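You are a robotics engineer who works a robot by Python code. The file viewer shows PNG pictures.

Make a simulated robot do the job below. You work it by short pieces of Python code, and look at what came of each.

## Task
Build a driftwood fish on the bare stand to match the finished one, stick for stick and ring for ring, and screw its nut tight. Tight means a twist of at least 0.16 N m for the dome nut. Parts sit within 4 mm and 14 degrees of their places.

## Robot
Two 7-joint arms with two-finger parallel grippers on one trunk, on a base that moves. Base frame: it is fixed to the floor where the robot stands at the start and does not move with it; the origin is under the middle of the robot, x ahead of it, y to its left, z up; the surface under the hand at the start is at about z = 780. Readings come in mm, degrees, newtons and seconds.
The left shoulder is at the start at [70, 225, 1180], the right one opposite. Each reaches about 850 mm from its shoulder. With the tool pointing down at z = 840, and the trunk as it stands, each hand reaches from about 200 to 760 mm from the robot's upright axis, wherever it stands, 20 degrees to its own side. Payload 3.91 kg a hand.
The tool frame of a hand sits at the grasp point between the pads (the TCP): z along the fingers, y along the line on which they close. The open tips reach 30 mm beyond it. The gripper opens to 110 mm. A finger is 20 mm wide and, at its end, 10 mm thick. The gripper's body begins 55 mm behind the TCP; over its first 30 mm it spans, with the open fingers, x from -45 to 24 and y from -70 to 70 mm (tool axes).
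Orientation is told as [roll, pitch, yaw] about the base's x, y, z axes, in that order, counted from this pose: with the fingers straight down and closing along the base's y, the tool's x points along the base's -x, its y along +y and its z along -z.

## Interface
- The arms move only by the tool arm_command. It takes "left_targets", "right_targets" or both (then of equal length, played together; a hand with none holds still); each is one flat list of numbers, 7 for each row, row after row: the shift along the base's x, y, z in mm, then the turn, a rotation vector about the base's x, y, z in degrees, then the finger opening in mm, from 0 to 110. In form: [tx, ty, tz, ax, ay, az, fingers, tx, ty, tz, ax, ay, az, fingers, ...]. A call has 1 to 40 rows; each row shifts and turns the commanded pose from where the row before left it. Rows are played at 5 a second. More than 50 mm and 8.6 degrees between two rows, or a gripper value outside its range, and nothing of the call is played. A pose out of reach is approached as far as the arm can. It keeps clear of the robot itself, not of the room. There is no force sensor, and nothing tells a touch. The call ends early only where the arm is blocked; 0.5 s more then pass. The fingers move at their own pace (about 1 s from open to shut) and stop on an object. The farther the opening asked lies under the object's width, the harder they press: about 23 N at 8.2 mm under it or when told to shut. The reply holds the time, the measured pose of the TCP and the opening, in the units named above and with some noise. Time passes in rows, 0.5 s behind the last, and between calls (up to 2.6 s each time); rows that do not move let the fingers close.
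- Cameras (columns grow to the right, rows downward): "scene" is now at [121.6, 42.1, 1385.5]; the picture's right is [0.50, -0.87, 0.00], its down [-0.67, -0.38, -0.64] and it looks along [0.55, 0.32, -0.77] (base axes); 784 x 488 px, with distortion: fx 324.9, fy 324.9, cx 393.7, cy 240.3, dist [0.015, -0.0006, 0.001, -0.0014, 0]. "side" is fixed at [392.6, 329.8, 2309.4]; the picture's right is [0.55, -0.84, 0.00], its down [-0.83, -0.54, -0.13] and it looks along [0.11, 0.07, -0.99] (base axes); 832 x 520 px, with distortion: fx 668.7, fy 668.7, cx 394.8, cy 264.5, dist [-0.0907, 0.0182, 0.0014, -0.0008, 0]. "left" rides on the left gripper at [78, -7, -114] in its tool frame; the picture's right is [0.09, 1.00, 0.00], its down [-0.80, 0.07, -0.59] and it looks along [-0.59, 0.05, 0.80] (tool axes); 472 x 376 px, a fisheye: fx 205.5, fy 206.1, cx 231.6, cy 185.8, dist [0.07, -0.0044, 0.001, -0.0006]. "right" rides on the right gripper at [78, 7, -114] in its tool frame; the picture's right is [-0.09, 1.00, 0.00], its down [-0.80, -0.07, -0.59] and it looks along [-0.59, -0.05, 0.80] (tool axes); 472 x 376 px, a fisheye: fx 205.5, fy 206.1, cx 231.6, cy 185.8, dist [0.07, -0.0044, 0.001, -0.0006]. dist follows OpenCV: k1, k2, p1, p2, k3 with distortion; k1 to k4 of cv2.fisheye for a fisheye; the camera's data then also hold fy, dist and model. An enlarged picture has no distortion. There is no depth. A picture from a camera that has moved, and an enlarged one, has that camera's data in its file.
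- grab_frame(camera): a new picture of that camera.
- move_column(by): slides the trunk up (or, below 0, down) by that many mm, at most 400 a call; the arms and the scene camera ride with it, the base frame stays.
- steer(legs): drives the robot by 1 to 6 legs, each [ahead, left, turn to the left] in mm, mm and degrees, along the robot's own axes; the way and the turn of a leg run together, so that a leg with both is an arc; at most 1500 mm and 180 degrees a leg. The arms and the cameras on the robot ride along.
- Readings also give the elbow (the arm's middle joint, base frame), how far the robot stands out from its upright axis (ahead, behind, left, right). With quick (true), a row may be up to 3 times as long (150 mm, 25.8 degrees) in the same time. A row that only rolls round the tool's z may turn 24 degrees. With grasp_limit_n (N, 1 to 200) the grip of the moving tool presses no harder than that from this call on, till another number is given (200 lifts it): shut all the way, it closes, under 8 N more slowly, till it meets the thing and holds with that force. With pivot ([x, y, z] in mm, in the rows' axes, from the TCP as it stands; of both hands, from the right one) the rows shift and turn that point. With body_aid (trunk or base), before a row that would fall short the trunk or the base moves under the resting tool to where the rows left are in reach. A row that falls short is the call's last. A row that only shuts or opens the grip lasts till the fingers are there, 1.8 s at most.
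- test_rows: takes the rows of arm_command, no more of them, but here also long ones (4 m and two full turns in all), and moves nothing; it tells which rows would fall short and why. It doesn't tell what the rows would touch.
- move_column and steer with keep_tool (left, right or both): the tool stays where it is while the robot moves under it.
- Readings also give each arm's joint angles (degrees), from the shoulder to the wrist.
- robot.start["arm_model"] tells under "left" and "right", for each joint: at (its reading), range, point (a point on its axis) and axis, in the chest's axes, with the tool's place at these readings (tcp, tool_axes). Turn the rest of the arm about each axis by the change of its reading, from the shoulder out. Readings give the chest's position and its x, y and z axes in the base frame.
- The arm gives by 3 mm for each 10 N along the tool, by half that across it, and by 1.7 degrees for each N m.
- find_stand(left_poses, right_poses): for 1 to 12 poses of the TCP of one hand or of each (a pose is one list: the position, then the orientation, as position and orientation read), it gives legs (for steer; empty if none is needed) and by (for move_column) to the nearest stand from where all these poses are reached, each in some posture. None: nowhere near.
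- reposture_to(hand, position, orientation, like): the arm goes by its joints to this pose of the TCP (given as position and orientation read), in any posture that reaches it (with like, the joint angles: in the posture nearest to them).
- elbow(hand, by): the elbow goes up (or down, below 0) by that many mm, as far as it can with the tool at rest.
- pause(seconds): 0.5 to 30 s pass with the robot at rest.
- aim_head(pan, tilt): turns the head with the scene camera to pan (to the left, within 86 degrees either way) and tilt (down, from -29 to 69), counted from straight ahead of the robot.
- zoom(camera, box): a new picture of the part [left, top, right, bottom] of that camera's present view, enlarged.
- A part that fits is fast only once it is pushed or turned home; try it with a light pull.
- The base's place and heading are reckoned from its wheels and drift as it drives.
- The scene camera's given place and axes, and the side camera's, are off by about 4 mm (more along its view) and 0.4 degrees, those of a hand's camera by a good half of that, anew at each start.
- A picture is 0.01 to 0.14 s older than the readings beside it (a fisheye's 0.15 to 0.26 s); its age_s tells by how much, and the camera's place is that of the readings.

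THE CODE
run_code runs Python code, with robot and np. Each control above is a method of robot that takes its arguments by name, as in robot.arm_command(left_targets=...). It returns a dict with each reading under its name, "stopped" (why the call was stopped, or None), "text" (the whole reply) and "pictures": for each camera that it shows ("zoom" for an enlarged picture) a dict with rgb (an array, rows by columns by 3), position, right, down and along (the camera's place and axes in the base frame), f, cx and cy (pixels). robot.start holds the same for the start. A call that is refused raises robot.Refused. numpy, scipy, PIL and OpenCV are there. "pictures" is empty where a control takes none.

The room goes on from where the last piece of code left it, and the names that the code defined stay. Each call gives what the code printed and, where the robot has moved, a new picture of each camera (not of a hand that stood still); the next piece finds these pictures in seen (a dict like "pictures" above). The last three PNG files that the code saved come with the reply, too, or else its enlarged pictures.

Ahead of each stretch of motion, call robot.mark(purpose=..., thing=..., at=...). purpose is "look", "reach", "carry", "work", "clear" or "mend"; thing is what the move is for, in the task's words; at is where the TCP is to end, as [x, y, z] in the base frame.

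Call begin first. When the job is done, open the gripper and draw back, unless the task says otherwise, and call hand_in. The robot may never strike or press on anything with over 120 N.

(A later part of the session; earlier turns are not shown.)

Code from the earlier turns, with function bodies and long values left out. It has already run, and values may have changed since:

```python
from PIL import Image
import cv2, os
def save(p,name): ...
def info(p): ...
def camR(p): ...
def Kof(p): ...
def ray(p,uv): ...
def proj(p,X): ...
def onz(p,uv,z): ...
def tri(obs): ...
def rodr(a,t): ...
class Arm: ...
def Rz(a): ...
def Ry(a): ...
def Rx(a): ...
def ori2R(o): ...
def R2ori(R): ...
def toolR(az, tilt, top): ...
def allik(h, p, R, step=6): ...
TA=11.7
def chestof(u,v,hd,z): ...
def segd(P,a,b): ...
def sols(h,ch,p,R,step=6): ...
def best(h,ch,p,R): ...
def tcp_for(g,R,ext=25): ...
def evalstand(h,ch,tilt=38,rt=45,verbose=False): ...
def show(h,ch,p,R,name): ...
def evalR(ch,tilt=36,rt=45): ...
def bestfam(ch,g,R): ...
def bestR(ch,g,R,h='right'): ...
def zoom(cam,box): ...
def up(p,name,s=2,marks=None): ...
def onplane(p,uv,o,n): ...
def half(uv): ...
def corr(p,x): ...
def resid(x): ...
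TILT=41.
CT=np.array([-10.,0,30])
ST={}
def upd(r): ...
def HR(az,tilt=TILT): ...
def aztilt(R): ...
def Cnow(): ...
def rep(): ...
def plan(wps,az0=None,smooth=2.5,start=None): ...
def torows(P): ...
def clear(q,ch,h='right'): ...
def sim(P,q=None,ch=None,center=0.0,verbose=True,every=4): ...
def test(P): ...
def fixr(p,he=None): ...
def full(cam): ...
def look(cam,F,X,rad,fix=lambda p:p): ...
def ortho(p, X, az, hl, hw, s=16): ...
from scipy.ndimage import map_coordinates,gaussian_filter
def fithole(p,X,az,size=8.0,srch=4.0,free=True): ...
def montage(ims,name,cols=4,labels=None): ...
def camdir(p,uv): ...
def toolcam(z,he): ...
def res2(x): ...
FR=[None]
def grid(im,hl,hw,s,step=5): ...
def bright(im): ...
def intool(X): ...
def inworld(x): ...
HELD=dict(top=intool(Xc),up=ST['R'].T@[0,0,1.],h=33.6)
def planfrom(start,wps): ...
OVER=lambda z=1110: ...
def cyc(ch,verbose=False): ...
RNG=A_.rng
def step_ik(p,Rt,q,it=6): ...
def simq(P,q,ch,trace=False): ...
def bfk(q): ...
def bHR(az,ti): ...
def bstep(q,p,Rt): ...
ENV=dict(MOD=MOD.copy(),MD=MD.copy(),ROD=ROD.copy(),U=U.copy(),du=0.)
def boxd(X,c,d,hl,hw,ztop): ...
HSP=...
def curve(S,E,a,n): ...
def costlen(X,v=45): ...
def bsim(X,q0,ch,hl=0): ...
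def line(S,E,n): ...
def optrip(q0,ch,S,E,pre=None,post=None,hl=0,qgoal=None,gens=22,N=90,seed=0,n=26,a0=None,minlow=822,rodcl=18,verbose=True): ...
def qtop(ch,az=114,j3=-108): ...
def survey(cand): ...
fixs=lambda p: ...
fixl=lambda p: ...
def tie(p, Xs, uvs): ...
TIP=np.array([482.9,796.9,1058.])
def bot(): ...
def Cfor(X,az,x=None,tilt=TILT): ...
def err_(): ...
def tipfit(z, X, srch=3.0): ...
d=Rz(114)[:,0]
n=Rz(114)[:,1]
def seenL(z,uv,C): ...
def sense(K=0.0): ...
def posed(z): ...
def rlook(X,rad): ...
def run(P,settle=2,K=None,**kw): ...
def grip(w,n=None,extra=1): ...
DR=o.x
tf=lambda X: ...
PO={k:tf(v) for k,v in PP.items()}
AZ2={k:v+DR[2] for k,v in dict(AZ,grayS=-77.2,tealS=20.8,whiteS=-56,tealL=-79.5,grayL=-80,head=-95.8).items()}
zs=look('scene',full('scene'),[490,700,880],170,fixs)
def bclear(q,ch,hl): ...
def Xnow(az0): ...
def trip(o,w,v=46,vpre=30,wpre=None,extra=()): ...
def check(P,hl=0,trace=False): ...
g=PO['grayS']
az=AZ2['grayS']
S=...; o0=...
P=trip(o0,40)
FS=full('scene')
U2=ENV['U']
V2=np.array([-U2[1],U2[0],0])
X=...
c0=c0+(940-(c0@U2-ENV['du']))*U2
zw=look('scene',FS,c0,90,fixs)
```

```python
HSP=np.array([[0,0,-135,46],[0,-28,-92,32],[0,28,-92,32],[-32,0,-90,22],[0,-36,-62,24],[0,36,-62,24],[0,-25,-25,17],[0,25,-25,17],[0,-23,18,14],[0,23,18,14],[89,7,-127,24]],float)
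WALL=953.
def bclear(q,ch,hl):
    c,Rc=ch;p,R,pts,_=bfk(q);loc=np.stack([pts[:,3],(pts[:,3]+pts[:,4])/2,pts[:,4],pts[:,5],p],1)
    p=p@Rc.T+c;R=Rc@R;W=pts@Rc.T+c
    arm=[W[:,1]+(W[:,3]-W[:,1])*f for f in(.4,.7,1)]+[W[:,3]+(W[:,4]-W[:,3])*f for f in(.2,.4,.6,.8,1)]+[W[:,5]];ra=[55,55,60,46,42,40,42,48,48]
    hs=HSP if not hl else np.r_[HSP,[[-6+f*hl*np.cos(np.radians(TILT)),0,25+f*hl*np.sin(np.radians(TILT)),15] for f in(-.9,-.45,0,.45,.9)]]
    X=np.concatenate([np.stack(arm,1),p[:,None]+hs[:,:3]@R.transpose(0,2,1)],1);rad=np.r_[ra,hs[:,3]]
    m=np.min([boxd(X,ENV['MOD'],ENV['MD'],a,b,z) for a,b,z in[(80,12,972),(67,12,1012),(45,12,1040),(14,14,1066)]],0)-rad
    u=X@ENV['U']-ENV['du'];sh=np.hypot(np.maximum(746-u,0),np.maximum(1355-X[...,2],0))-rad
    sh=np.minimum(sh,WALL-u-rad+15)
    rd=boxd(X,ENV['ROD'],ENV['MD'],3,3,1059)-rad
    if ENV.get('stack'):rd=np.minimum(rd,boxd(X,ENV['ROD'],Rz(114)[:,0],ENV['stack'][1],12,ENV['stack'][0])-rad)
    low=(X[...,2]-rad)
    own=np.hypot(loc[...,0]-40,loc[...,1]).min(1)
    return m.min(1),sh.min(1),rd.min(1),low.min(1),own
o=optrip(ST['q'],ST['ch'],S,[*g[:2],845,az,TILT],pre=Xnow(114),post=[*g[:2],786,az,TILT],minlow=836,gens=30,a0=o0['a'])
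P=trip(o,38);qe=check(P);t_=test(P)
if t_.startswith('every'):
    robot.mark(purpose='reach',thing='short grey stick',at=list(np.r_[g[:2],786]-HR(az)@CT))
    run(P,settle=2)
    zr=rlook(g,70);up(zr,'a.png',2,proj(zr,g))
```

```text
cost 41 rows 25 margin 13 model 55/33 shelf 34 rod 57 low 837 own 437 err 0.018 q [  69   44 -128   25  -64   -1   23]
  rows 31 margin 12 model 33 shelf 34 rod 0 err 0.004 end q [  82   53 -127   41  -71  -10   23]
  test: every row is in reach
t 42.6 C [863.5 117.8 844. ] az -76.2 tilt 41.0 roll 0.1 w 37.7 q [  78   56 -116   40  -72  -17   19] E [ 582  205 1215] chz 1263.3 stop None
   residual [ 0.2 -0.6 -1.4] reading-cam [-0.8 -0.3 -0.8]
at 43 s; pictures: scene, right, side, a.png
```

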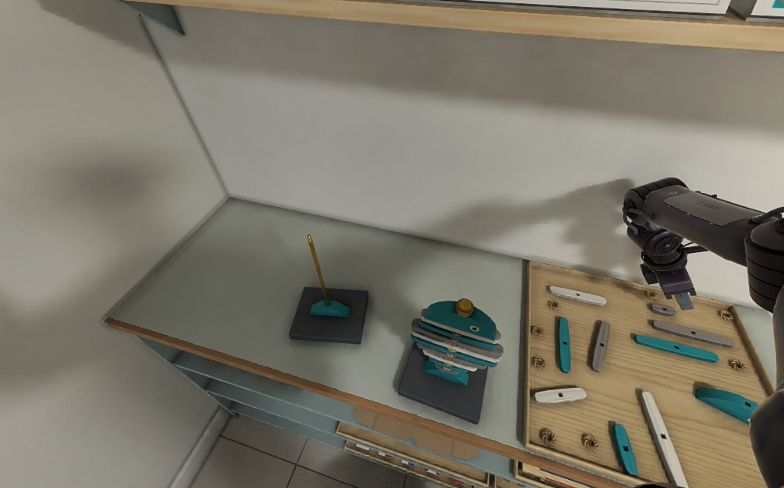

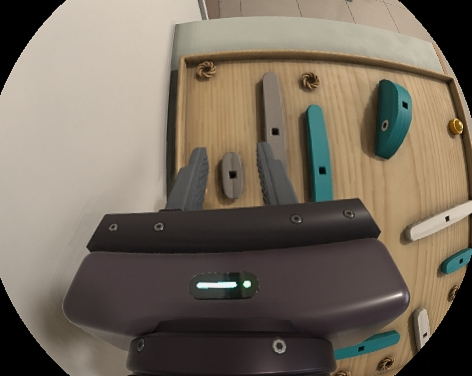

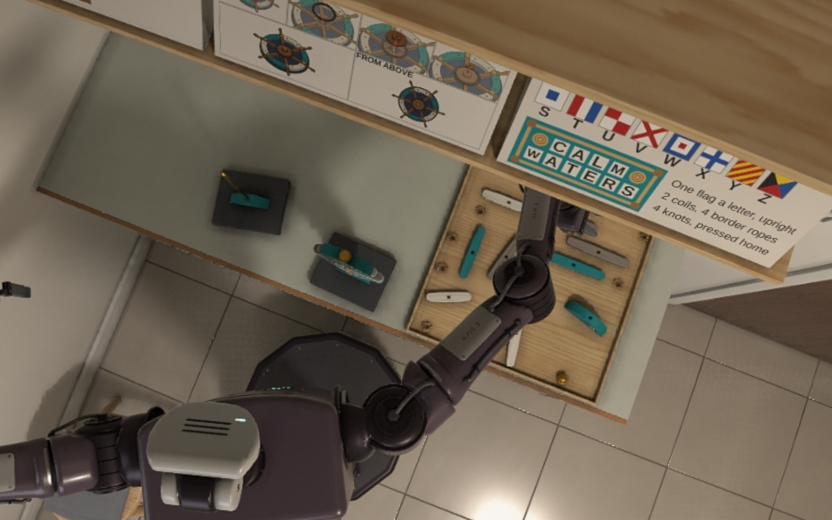

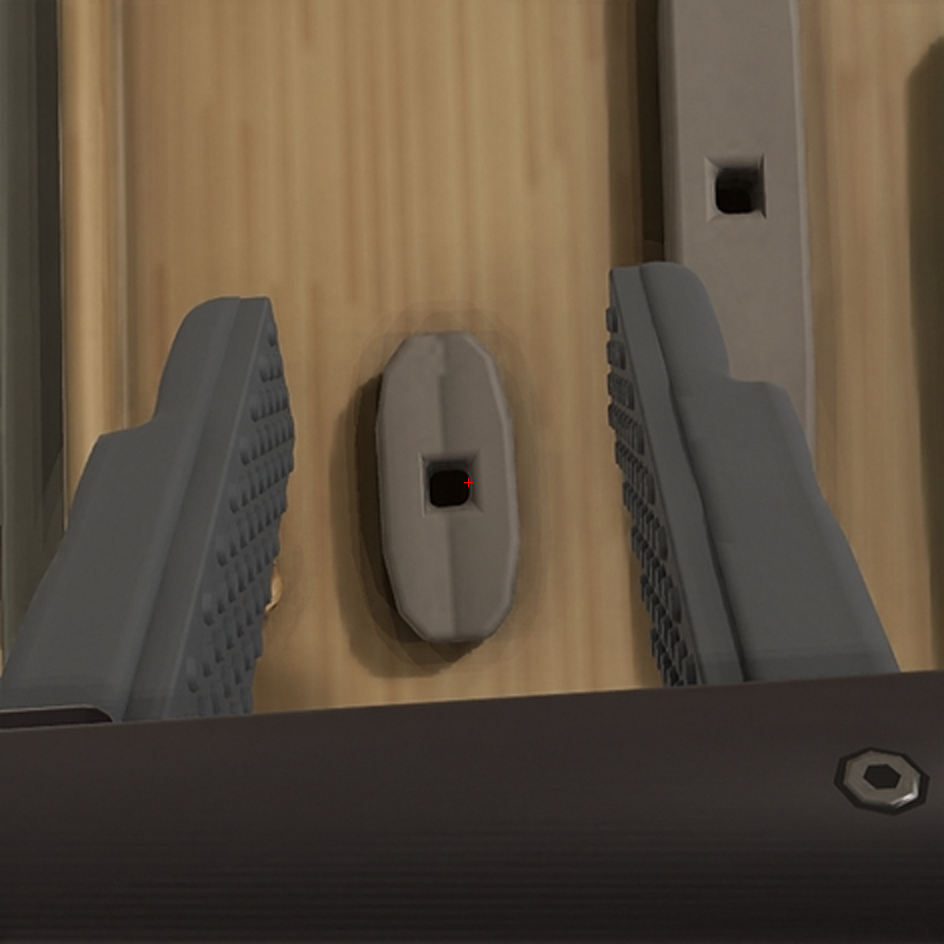

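```python
def view(X,az,hl=35,hw=35,s=12,step=5,rad=None):
    z=rlook(X,rad or max(hl,hw)*1.15);return grid(bright(ortho(z,X,az,hl,hw,s)),hl,hw,s,step)
def sh_(X,az,along,right,up_=0):return np.array(X,float)+along*Rz(az)[:,0]-right*Rz(az)[:,1]+[0,0,up_]
Xc,a,sz,v=fithole(rlook(g,20),g,az,8.5,5);print(Xc,a,sz)
r6=PO['ring6'];print(r6)
montage([view(Xc,az,35,35,10),view(r6,-77.6,35,55,10)],'a.png')
```

```text
[865.9 118.9 797.7] -76.49395609861305 7.250136651811294
[923.9  -4.4 789.3]
at 43 s; pictures: none, as the robot has not moved
```

View /workdir/runs/start0/a.png

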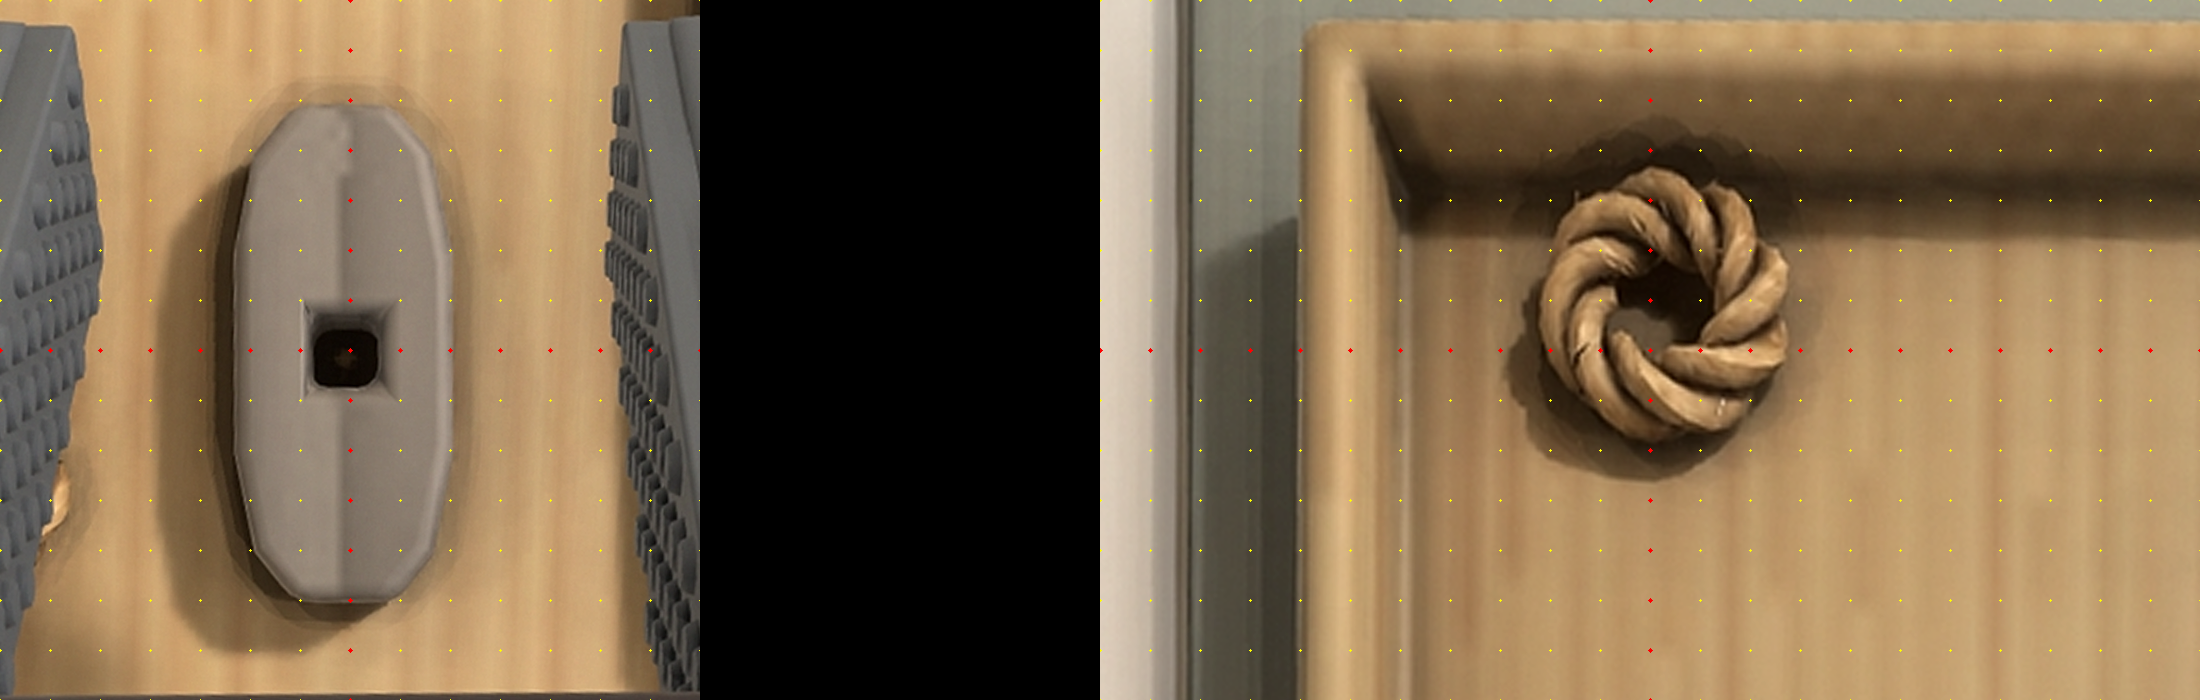

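```python
gS=sh_(Xc,az,-0.2,-0.6)
def vortho(p,X,dirx,hw,z0,z1,s):
    a=(np.arange(int(2*hw*s))+.5)/s-hw;b=z1-(np.arange(int((z1-z0)*s))+.5)/s
    G=np.r_[X[:2],0]+a[None,:,None]*dirx+b[:,None,None]*np.array([0,0,1.])
    uv=proj(p,G.reshape(-1,3)).reshape(len(b),len(a),2).astype(np.float32);im=bright(cv2.remap(p['rgb'],uv[...,0],uv[...,1],cv2.INTER_CUBIC)).copy()
    for z in range(int(np.ceil(z0/5)*5),int(z1),5):
        y=int(round((z1-z)*s-.5))
        for x in np.arange(-(hw//20)*20,hw,20):cv2.line(im,(int((x+hw)*s)-(4 if z%10==0 else 1),y),(int((x+hw)*s)+(4 if z%10==0 else 1),y),(255,0,0),1)
        if z%20==0:cv2.putText(im,str(z),(0,y+4),0,0.45,(255,255,0),1)
    return im
FS=full('scene');md=ENV['MD'];mn=np.array([-md[1],md[0],0])
zm=fixs(look('scene',FS,np.r_[ENV['MOD'][:2],940],125,fixs));zt=fixs(look('scene',FS,np.r_[TIP[:2],815],70,fixs))
Image.fromarray(vortho(zm,ENV['MOD']+11*mn,-md,90,785,1075,4)).save('a.png')
Image.fromarray(vortho(zt,TIP+11*n,-d,60,785,850,10)).save('b.png')
# floor height by stereo: wood grain and ring, hand camera against scene camera
zr=rlook(PO['ring5'],30);zs=fixs(look('scene',FS,PO['ring5'],30,fixs))
zg=fixs(look('scene',FS,PO['grayL'],45,fixs));ax=Rz(AZ2['grayL'])[:,0];an=Rz(AZ2['grayL'])[:,1]
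zgr=rlook(PO['grayL'],30);XL=fithole(zgr,PO['grayL'],AZ2['grayL'],8.5,5)[0];print(XL-PO['grayL'])
Image.fromarray(vortho(zg,XL-11*an,ax,40,775,810,14)).save('c.png')
```

```text
[2.5 0.5 0. ]
at 43 s; pictures: a.png, b.png, c.png
```

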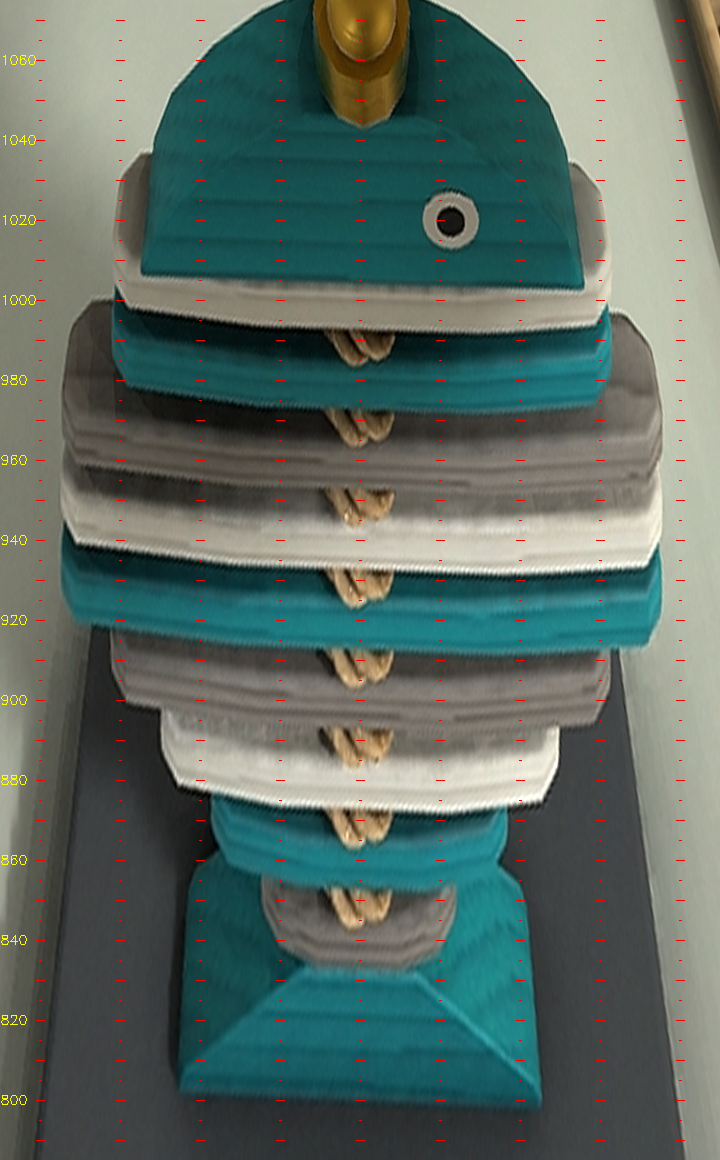

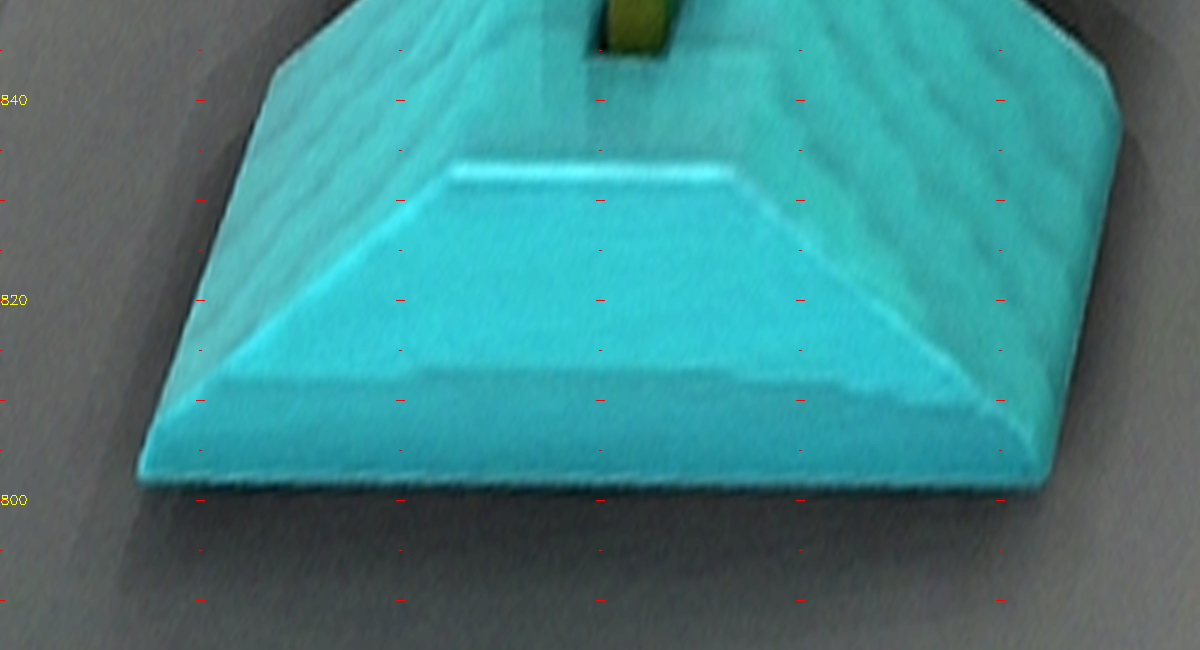

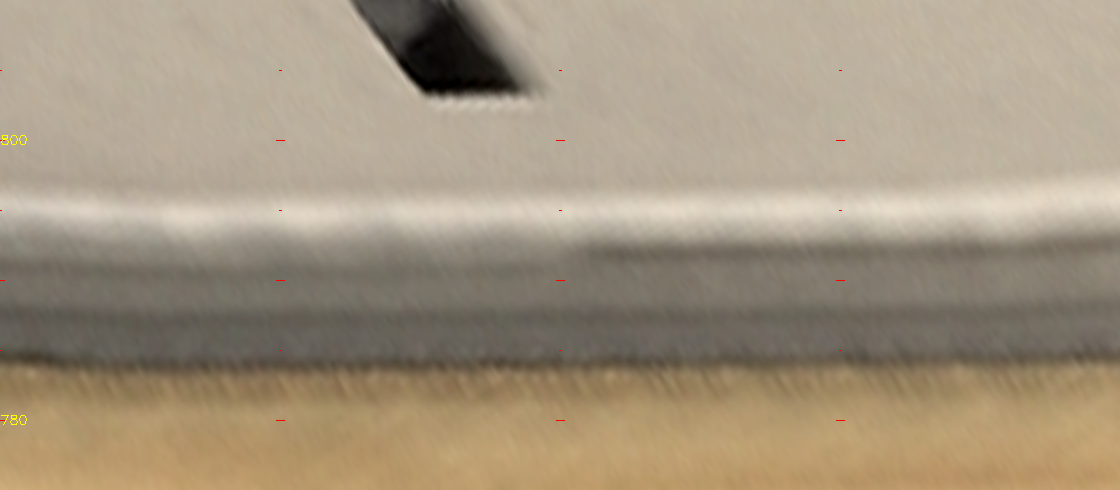

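```python
ZF=786.;TOP=834.
def descend(X,az,w,zc,tilt=TILT,settle=0):
    P=plan([(np.r_[X[:2],zc+26],az,tilt,w,24),(np.r_[X[:2],zc+7],az,tilt,w,15),(np.r_[X[:2],zc],az,tilt,w,6)],az0=az,smooth=2)
    check(P);run(P,settle=settle)
descend(gS,az,32,787.6)
grip(0,10,extra=1)
montage([view(gS,az,28,28,14)],'a.png')
```

```text
rows 6 margin 11 model 182 shelf 31 rod 488 err 0.001 end q [  65   42 -115   18  -66   -8   15]
t 45.1 C [866.2 118.9 787.8] az -76.8 tilt 40.9 roll 0.1 w 32.7 q [  68   45 -121   24  -66   -6   19] E [ 578  250 1166] chz 1256.8 stop None
   residual [-0.6 -1.5  1.2] reading-cam [ 1.3 -1.9 -0.8]
t 46.6 C [866.1 118.9 787.8] az -76.9 tilt 40.9 roll 0.3 w 21.7 q [  68   44 -121   22  -66   -6   18] E [ 578  255 1162] chz 1256.8 stop None
   residual [-0.5  0.1 -0.2]
at 47 s; pictures: scene, right, side, a.png
```

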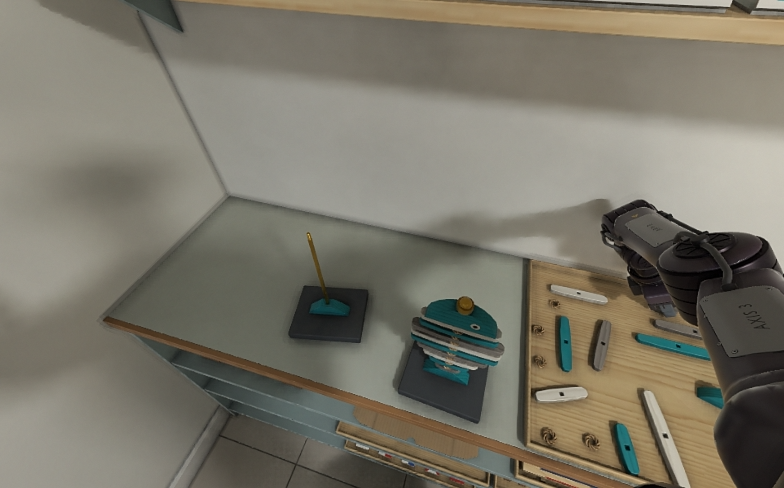

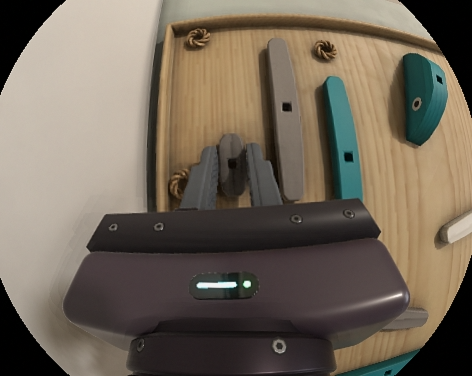

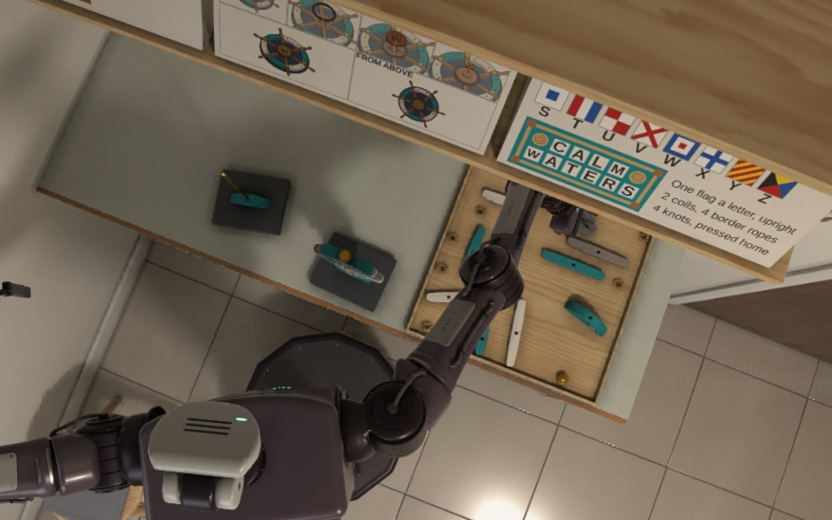

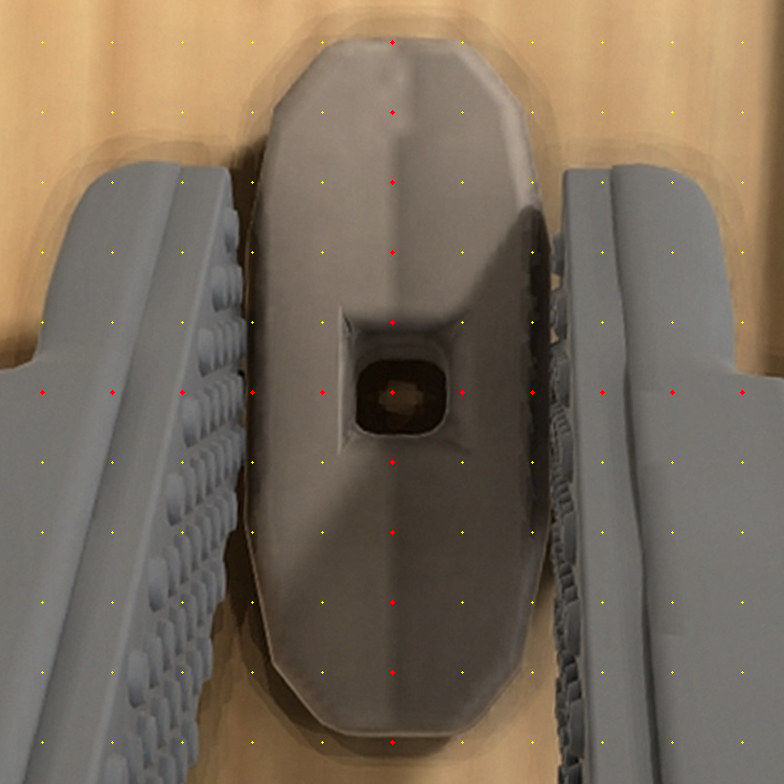

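```python
from scipy import ndimage as ndi
def window(X,az):
    s=16;h=9;im=ortho(rlook(X,14),X,az,h,h,s).astype(float).sum(-1);im=gaussian_filter(im,1.0)
    lo=np.percentile(im,3);hi=np.median(im);m=ndi.binary_fill_holes(ndi.binary_opening(im<lo+0.33*(hi-lo),iterations=2))
    lb,k=ndi.label(m);ar=ndi.sum(m,lb,range(1,k+1));m=ndi.binary_opening(lb==ar.argmax()+1,np.ones((25,25)));yy,xx=np.nonzero(m)
    cx=(xx.min()+xx.max()+1)/2/s-h;cy=(yy.min()+yy.max()+1)/2/s-h
    print('   window along %.2f right %.2f size %.1f x %.1f'%(-cy,cx,(np.ptp(yy)+1)/s,(np.ptp(xx)+1)/s));return sh_(X,az,-cy,cx)
def hold(Xmid,h,hl):
    HELD.update(top=intool(np.array(Xmid)+[0,0,h/2]),up=ST['R'].T@[0,0,1.],h=h,hl=hl)
Xm=window(np.r_[gS[:2],792],az);hold(Xm,12,25);print(HELD)
QT={114:np.array([106,30,-106,95,-40,16,-89.])}
def carry(azr,az0,gap=8,back=1.0,go=True,lift=62,qgoal=None,**kw):
    Xn=Xnow(az0);S=Xn+[0,0,lift,0,0];H=Cfor(sh_(TIP,azr,-back,0,gap),azr);E=np.r_[H+[0,0,16],azr,TILT]
    post=np.r_[H[:2],TOP+2,azr,TILT]
    o=min((optrip(ST['q'],ST['ch'],S,E,pre=Xn,post=post,hl=HELD['hl'],minlow=836,gens=26,seed=s_,qgoal=qgoal,rodcl=14,verbose=False,**kw) for s_ in(0,1)),key=lambda o:o['cost']);print(o['txt'])
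    P=trip(o,0,vpre=26,extra=[(H,azr,TILT,0,10)]);check(P,HELD['hl'],trace=not go);return P,o
ENV['stack']=(TOP,45)
P,o=carry(114,az,go=False,qgoal=QT[114]);t_=test(P)
```

```text
window along 0.78 right 0.47 size 5.6 x 6.6
{'top': array([-2.9,  0. , 22.7]), 'up': array([ 0.7,  0. , -0.8]), 'h': 12, 'hl': 25}
cost 41 rows 25 margin 10 model 92/42 shelf 31 rod 18 low 838 own 432 err 0.013 q [  84   22 -119   80  -18    9 -101]
     [866 119 788 -77  41] [  67   43 -121   20  -66   -5   18] model 184 shelf 31 rod 490
     [866 119 811 -77  41] [  73   48 -121   30  -69   -9   20] model 215 shelf 31 rod 510
     [869 120 847 -73  40] [  82   57 -122   44  -70  -15   18] model 251 shelf 32 rod 531
     [876 132 851 -58  37] [  89   66 -124   59  -63  -20    7] model 270 shelf 36 rod 551
     [873 167 862 -43  35] [  95   73 -126   72  -57  -25   -6] model 284 shelf 40 rod 565
     [861 221 881 -27  35] [ 100   78 -126   83  -55  -28  -18] model 262 shelf 41 rod 538
     [841 287 905 -12  35] [ 104   80 -124   94  -54  -30  -29] model 224 shelf 43 rod 492
     [814 361 933   4  35] [ 107   79 -123  101  -54  -29  -36] model 191 shelf 51 rod 444
     [780 436 962  19  35] [ 110   75 -121  107  -55  -26  -43] model 164 shelf 69 rod 386
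     [736 506 990  35  35] [ 112   70 -118  111  -55  -21  -48] model 139 shelf 69 rod 319
     [ 685  567 1012   50   35] [ 113   64 -116  114  -54  -15  -53] model 110 shelf 59 rod 255
     [ 632  622 1031   66   36] [ 113   58 -114  115  -51   -9  -60] model 92 shelf 59 rod 191
     [ 583  676 1048   81   37] [ 113   51 -111  112  -47   -2  -68] model 96 shelf 58 rod 122
     [ 536  731 1064   96   39] [ 111   42 -109  106  -43    6  -76] model 126 shelf 52 rod 48
     [ 494  783 1078  111   41] [ 110   32 -108   97  -39   16  -84] model 164 shelf 47 rod 10
     [ 484  795 1070  114   41] [ 109   30 -108   94  -38   18  -87] model 169 shelf 47 rod 2
  rows 31 margin 13 model 92 shelf 31 rod 0 err 0.003 end q [ 108   30 -108   94  -37   18  -87]
  test: every row is in reach
at 47 s; pictures: scene, side, 178_zoom.png
```

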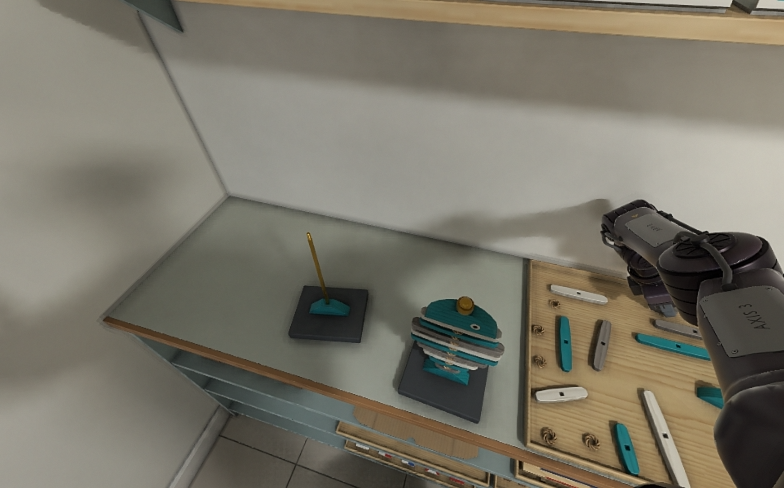

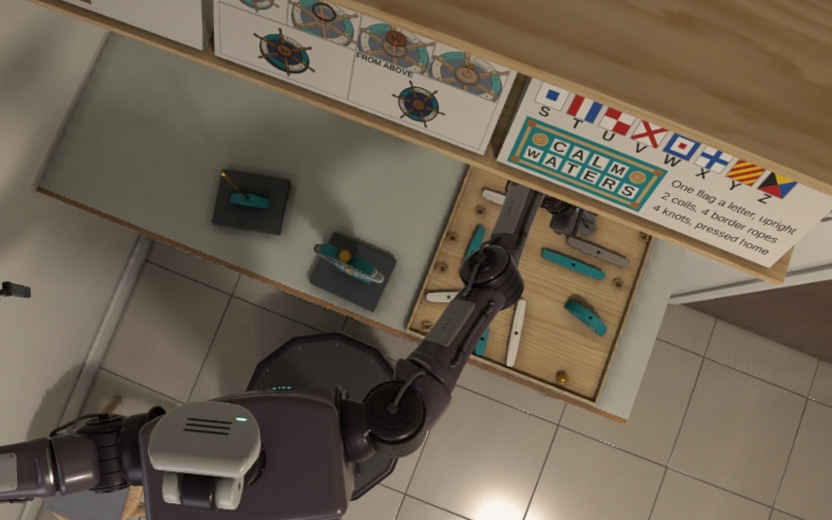

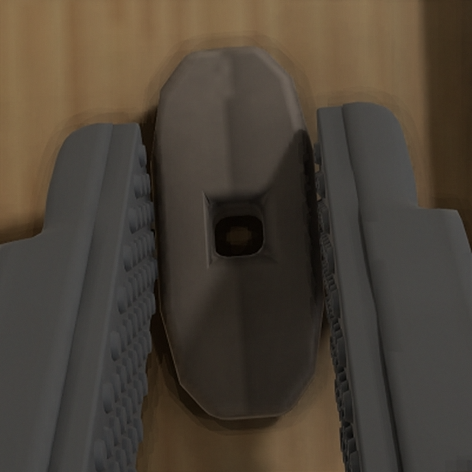

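```python
def hover_view(name='a.png'):
    az=aztilt(ST['R'])[0];mid=inworld(HELD['top']-HELD['h']/2*HELD['up']);z=rlook(mid,14)
    a=grid(bright(ortho(z,mid,az,16,16,20)),16,16,20,4);b=grid(bright(ortho(z,TIP,az,8,8,40)),8,8,40,1)
    cv2.circle(b,(320,320),76,(0,255,0),1);cv2.circle(b,(320,320),116,(0,255,255),1)
    montage([a,b],name)
robot.mark(purpose='carry',thing='short grey stick onto the rod',at=list(Cfor(np.r_[TIP[:2],TOP],114)-HR(114)@CT))
run(P,settle=2);err_();hover_view()
```

```text
t 53.9 C [ 483.6  795.2 1068.5] az 113.9 tilt 40.9 roll -0.4 w 21.7 q [ 105   31 -103   95  -42   16  -89] E [ 579  334 1324] chz 1256.6 stop None
   residual [ 0.3 -0.2  1.1] reading-cam [ 0.3  0.1 -1.2]
   hole bottom - tip: along -1.29 left 0.06 up 8.74  lean [0.6, 0.3]
at 54 s; pictures: scene, right, side, a.png
```

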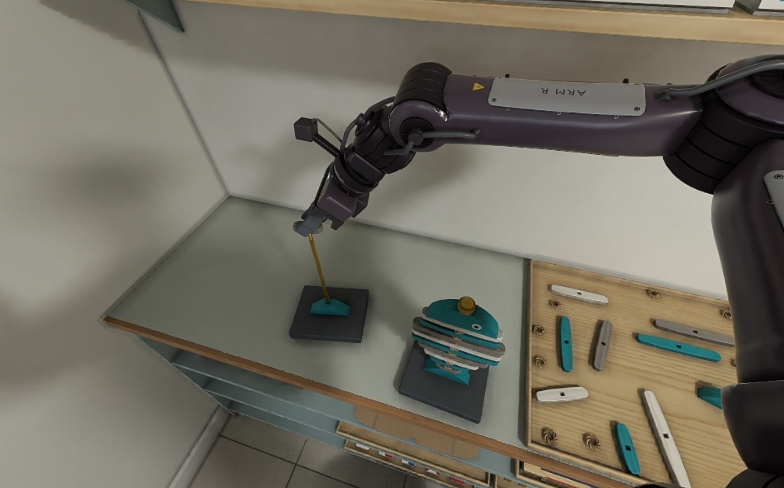

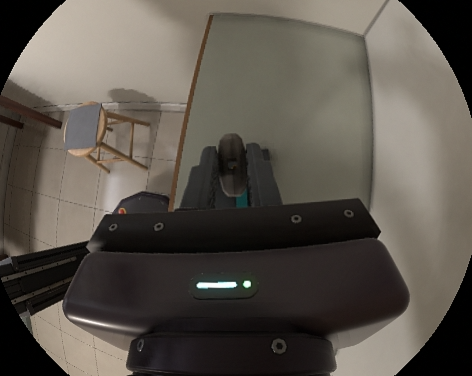

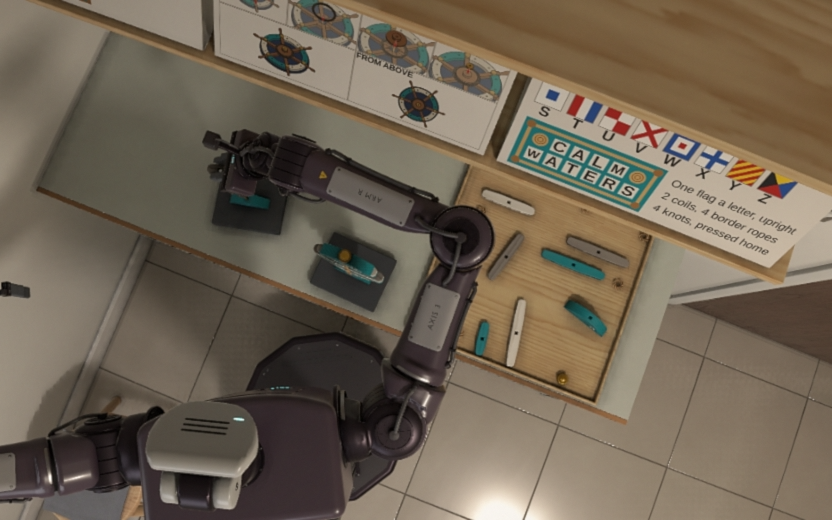

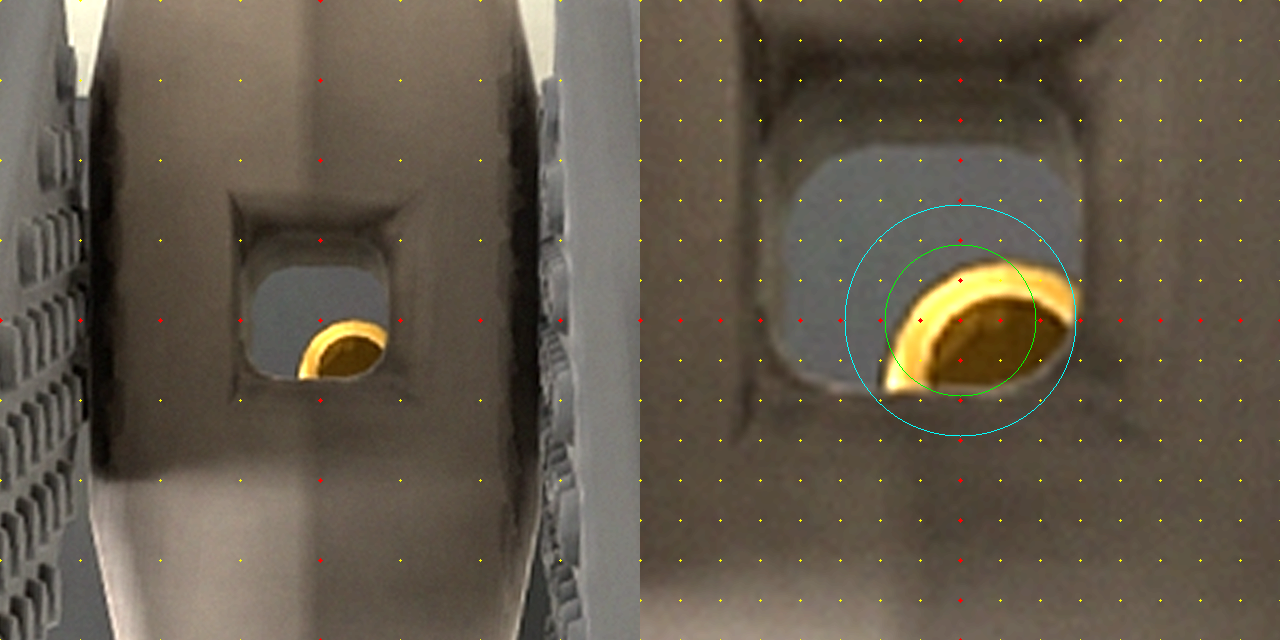

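```python
def gold(im):
    im=im.astype(float);return (im[...,0]-im[...,2])/(im[...,0]+im[...,2]+12)
def findtip(ring=False,name='a.png'):
    az=aztilt(ST['R'])[0];mid=inworld(HELD['top']-HELD['h']/2*HELD['up']);z=rlook(mid,14);s=20;h=9
    im=ortho(z,TIP,az,h,h,s);G=gaussian_filter(gold(im),1.0)>0.52
    cam=z['position'];k=(cam[2]-TIP[2])/(cam[2]-mid[2]);wc=cam+(mid-cam)*k-TIP;wx=-wc@Rz(az)[:,1];wy=-wc@Rz(az)[:,0]
    yy,xx=(np.mgrid[:2*h*s,:2*h*s]+.5)/s-h
    W=np.hypot(xx-wx,yy-wy)<3.9*k if ring else (np.abs(xx-wx)/(3.0*k))**4+(np.abs(yy-wy)/(2.45*k))**4<1
    x_,y_,g_=xx[W],yy[W],G[W];sl=np.array([(-(cam-TIP)@Rz(az)[:,1]),(-(cam-TIP)@Rz(az)[:,0])])/(cam[2]-TIP[2])
    def sc(a,b):
        m=np.hypot(x_-a-sl[0]*1.2,y_-b-sl[1]*1.2)<2.93;care=m|(y_-b<1.0);return (m!=g_)[care].sum()
    gs=np.arange(-4.5,4.6,.3);a,b=min(((a,b) for a in gs for b in gs),key=lambda t:sc(*t));gs=np.arange(-.3,.31,.06);a,b=min(((a+i,b+j) for i in gs for j in gs),key=lambda t:sc(*t))
    X=sh_(TIP,az,-b,a);print('   tip seen: along %.2f right %.2f  gold %d misfit %d of %d'%(-b,a,g_.sum(),sc(a,b),W.sum()))
    A=grid(bright(ortho(z,mid,az,16,16,20)),16,16,20,4);B=grid(bright(ortho(z,X,az,8,8,40)),8,8,40,1);cv2.circle(B,(320,320),76,(0,255,0),1);montage([A,B],name)
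    return X,g_.sum(),sc(a,b)
def through(Xt):
    az=aztilt(ST['R'])[0];z=rlook(Xt,14);G=gold(ortho(z,Xt,az,1.2,1.2,10));print('   gold at tip %.2f, z residual %.1f, width %.1f'%(np.median(G),ST['res'][2],ST['w']))
    return np.median(G)>0.52 and ST['res'][2]<2.5,z
def thread(Xt,azr,zend,w=36,depth=28):
    Xt=np.array(Xt);f=lambda dz:Cfor(Xt+[0,0,dz],azr)
    P=plan([(f(4.5),azr,TILT,0,2.5),(f(-4),azr,TILT,0,4),(f(-depth),azr,TILT,0,6)],az0=azr,smooth=1.5);run(P,settle=0,K=0)
    ok,z=through(Xt);up(z,'b.png',1)
    if not ok:print('NOT THROUGH');return False
    dz=zend-Xt[2];wp=[(f(dz+10),azr,TILT,0,24)] if dz+10<-depth-5 else []
    P=plan(wp+[(f(dz),azr,TILT,0,7)],az0=azr,smooth=2);check(P);run(P,settle=0,K=0.2)
    if ST['res'][2]>3:print('HELD UP');return False
    robot.mark(purpose='clear',thing=HELD.get('name','part'),at=list(ST['p']))
    grip(w,extra=0)
    zs=look('scene',full('scene'),np.r_[TIP[:2],zend+5],90,fixs);up(zs,'c.png',1);return True
HELD['name']='short grey stick'
Xt,ng,mis=findtip()
if ng>400 and mis<250:
    if thread(Xt,114,TOP+0.8):TOP+=12
```

```text
tip seen: along 4.80 right 4.80  gold 1897 misfit 35 of 12959
t 56.6 C [ 485.4  802.9 1031.9] az 114.4 tilt 41.4 roll -0.1 w 22.1 q [ 102   30 -105   93  -38   14  -92] E [ 582  343 1305] chz 1256.8 stop None
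   residual [-1.7  0.   3.3] reading-cam [ 0.3 -0.3 -0.4]
   gold at tip 0.11, z residual 3.3, width 22.1
NOT THROUGH
at 57 s; pictures: scene, right, side, a.png, b.png
```

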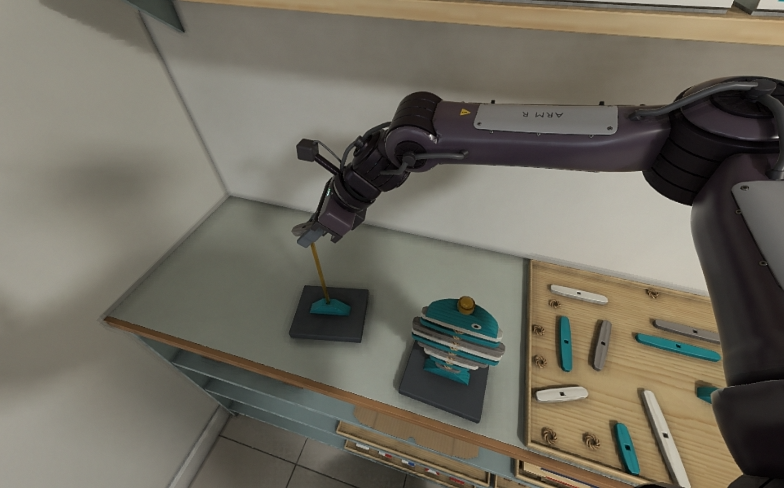

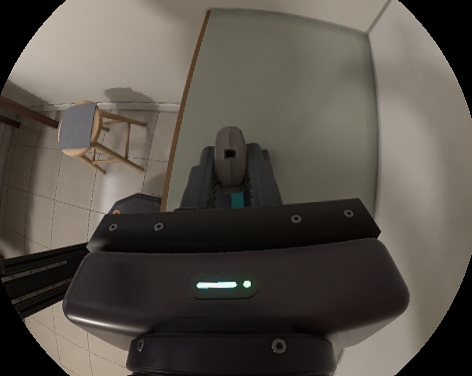

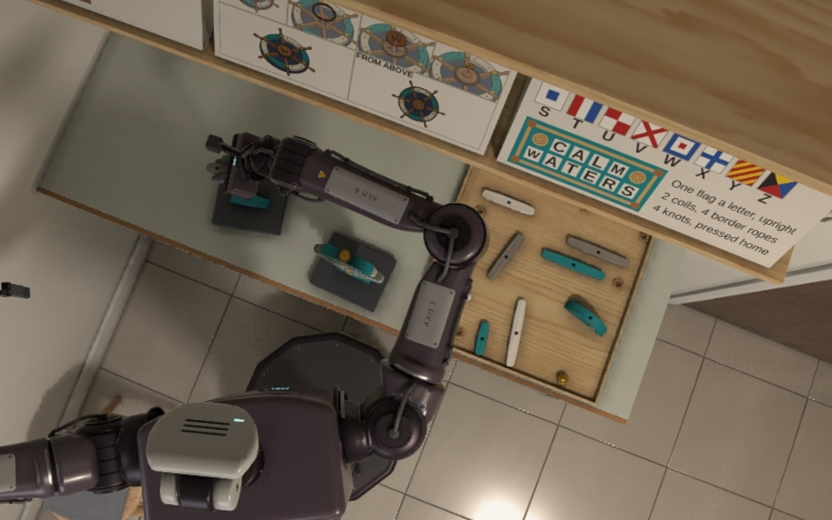

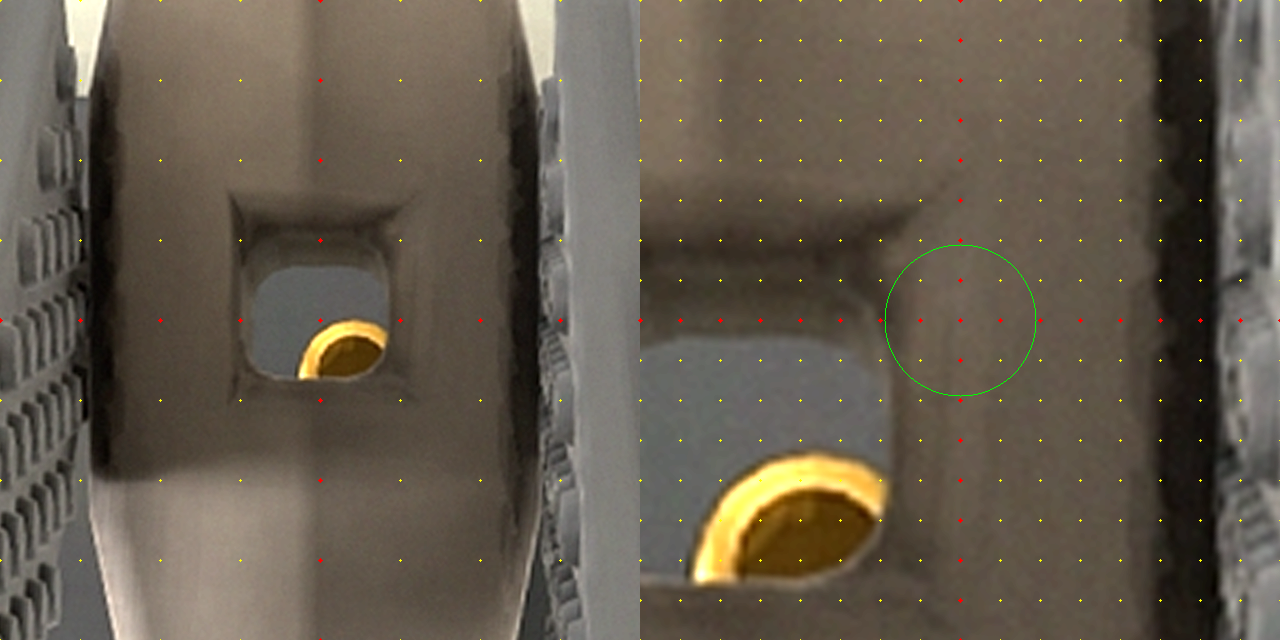

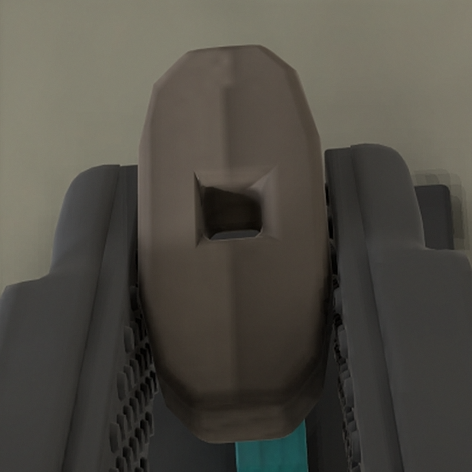

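```python
zl=look('left',full('left'),TIP,45,fixl);up(zl,'c.png',2,proj(fixl(zl),[TIP]))
zs=look('scene',full('scene'),TIP,45,fixs);up(zs,'b.png',1.6,proj(fixs(zs),[TIP]))
zr=rlook(TIP,35);up(zr,'a.png',2,proj(zr,[TIP]))
```

```text
at 57 s; pictures: c.png, b.png, a.png
```

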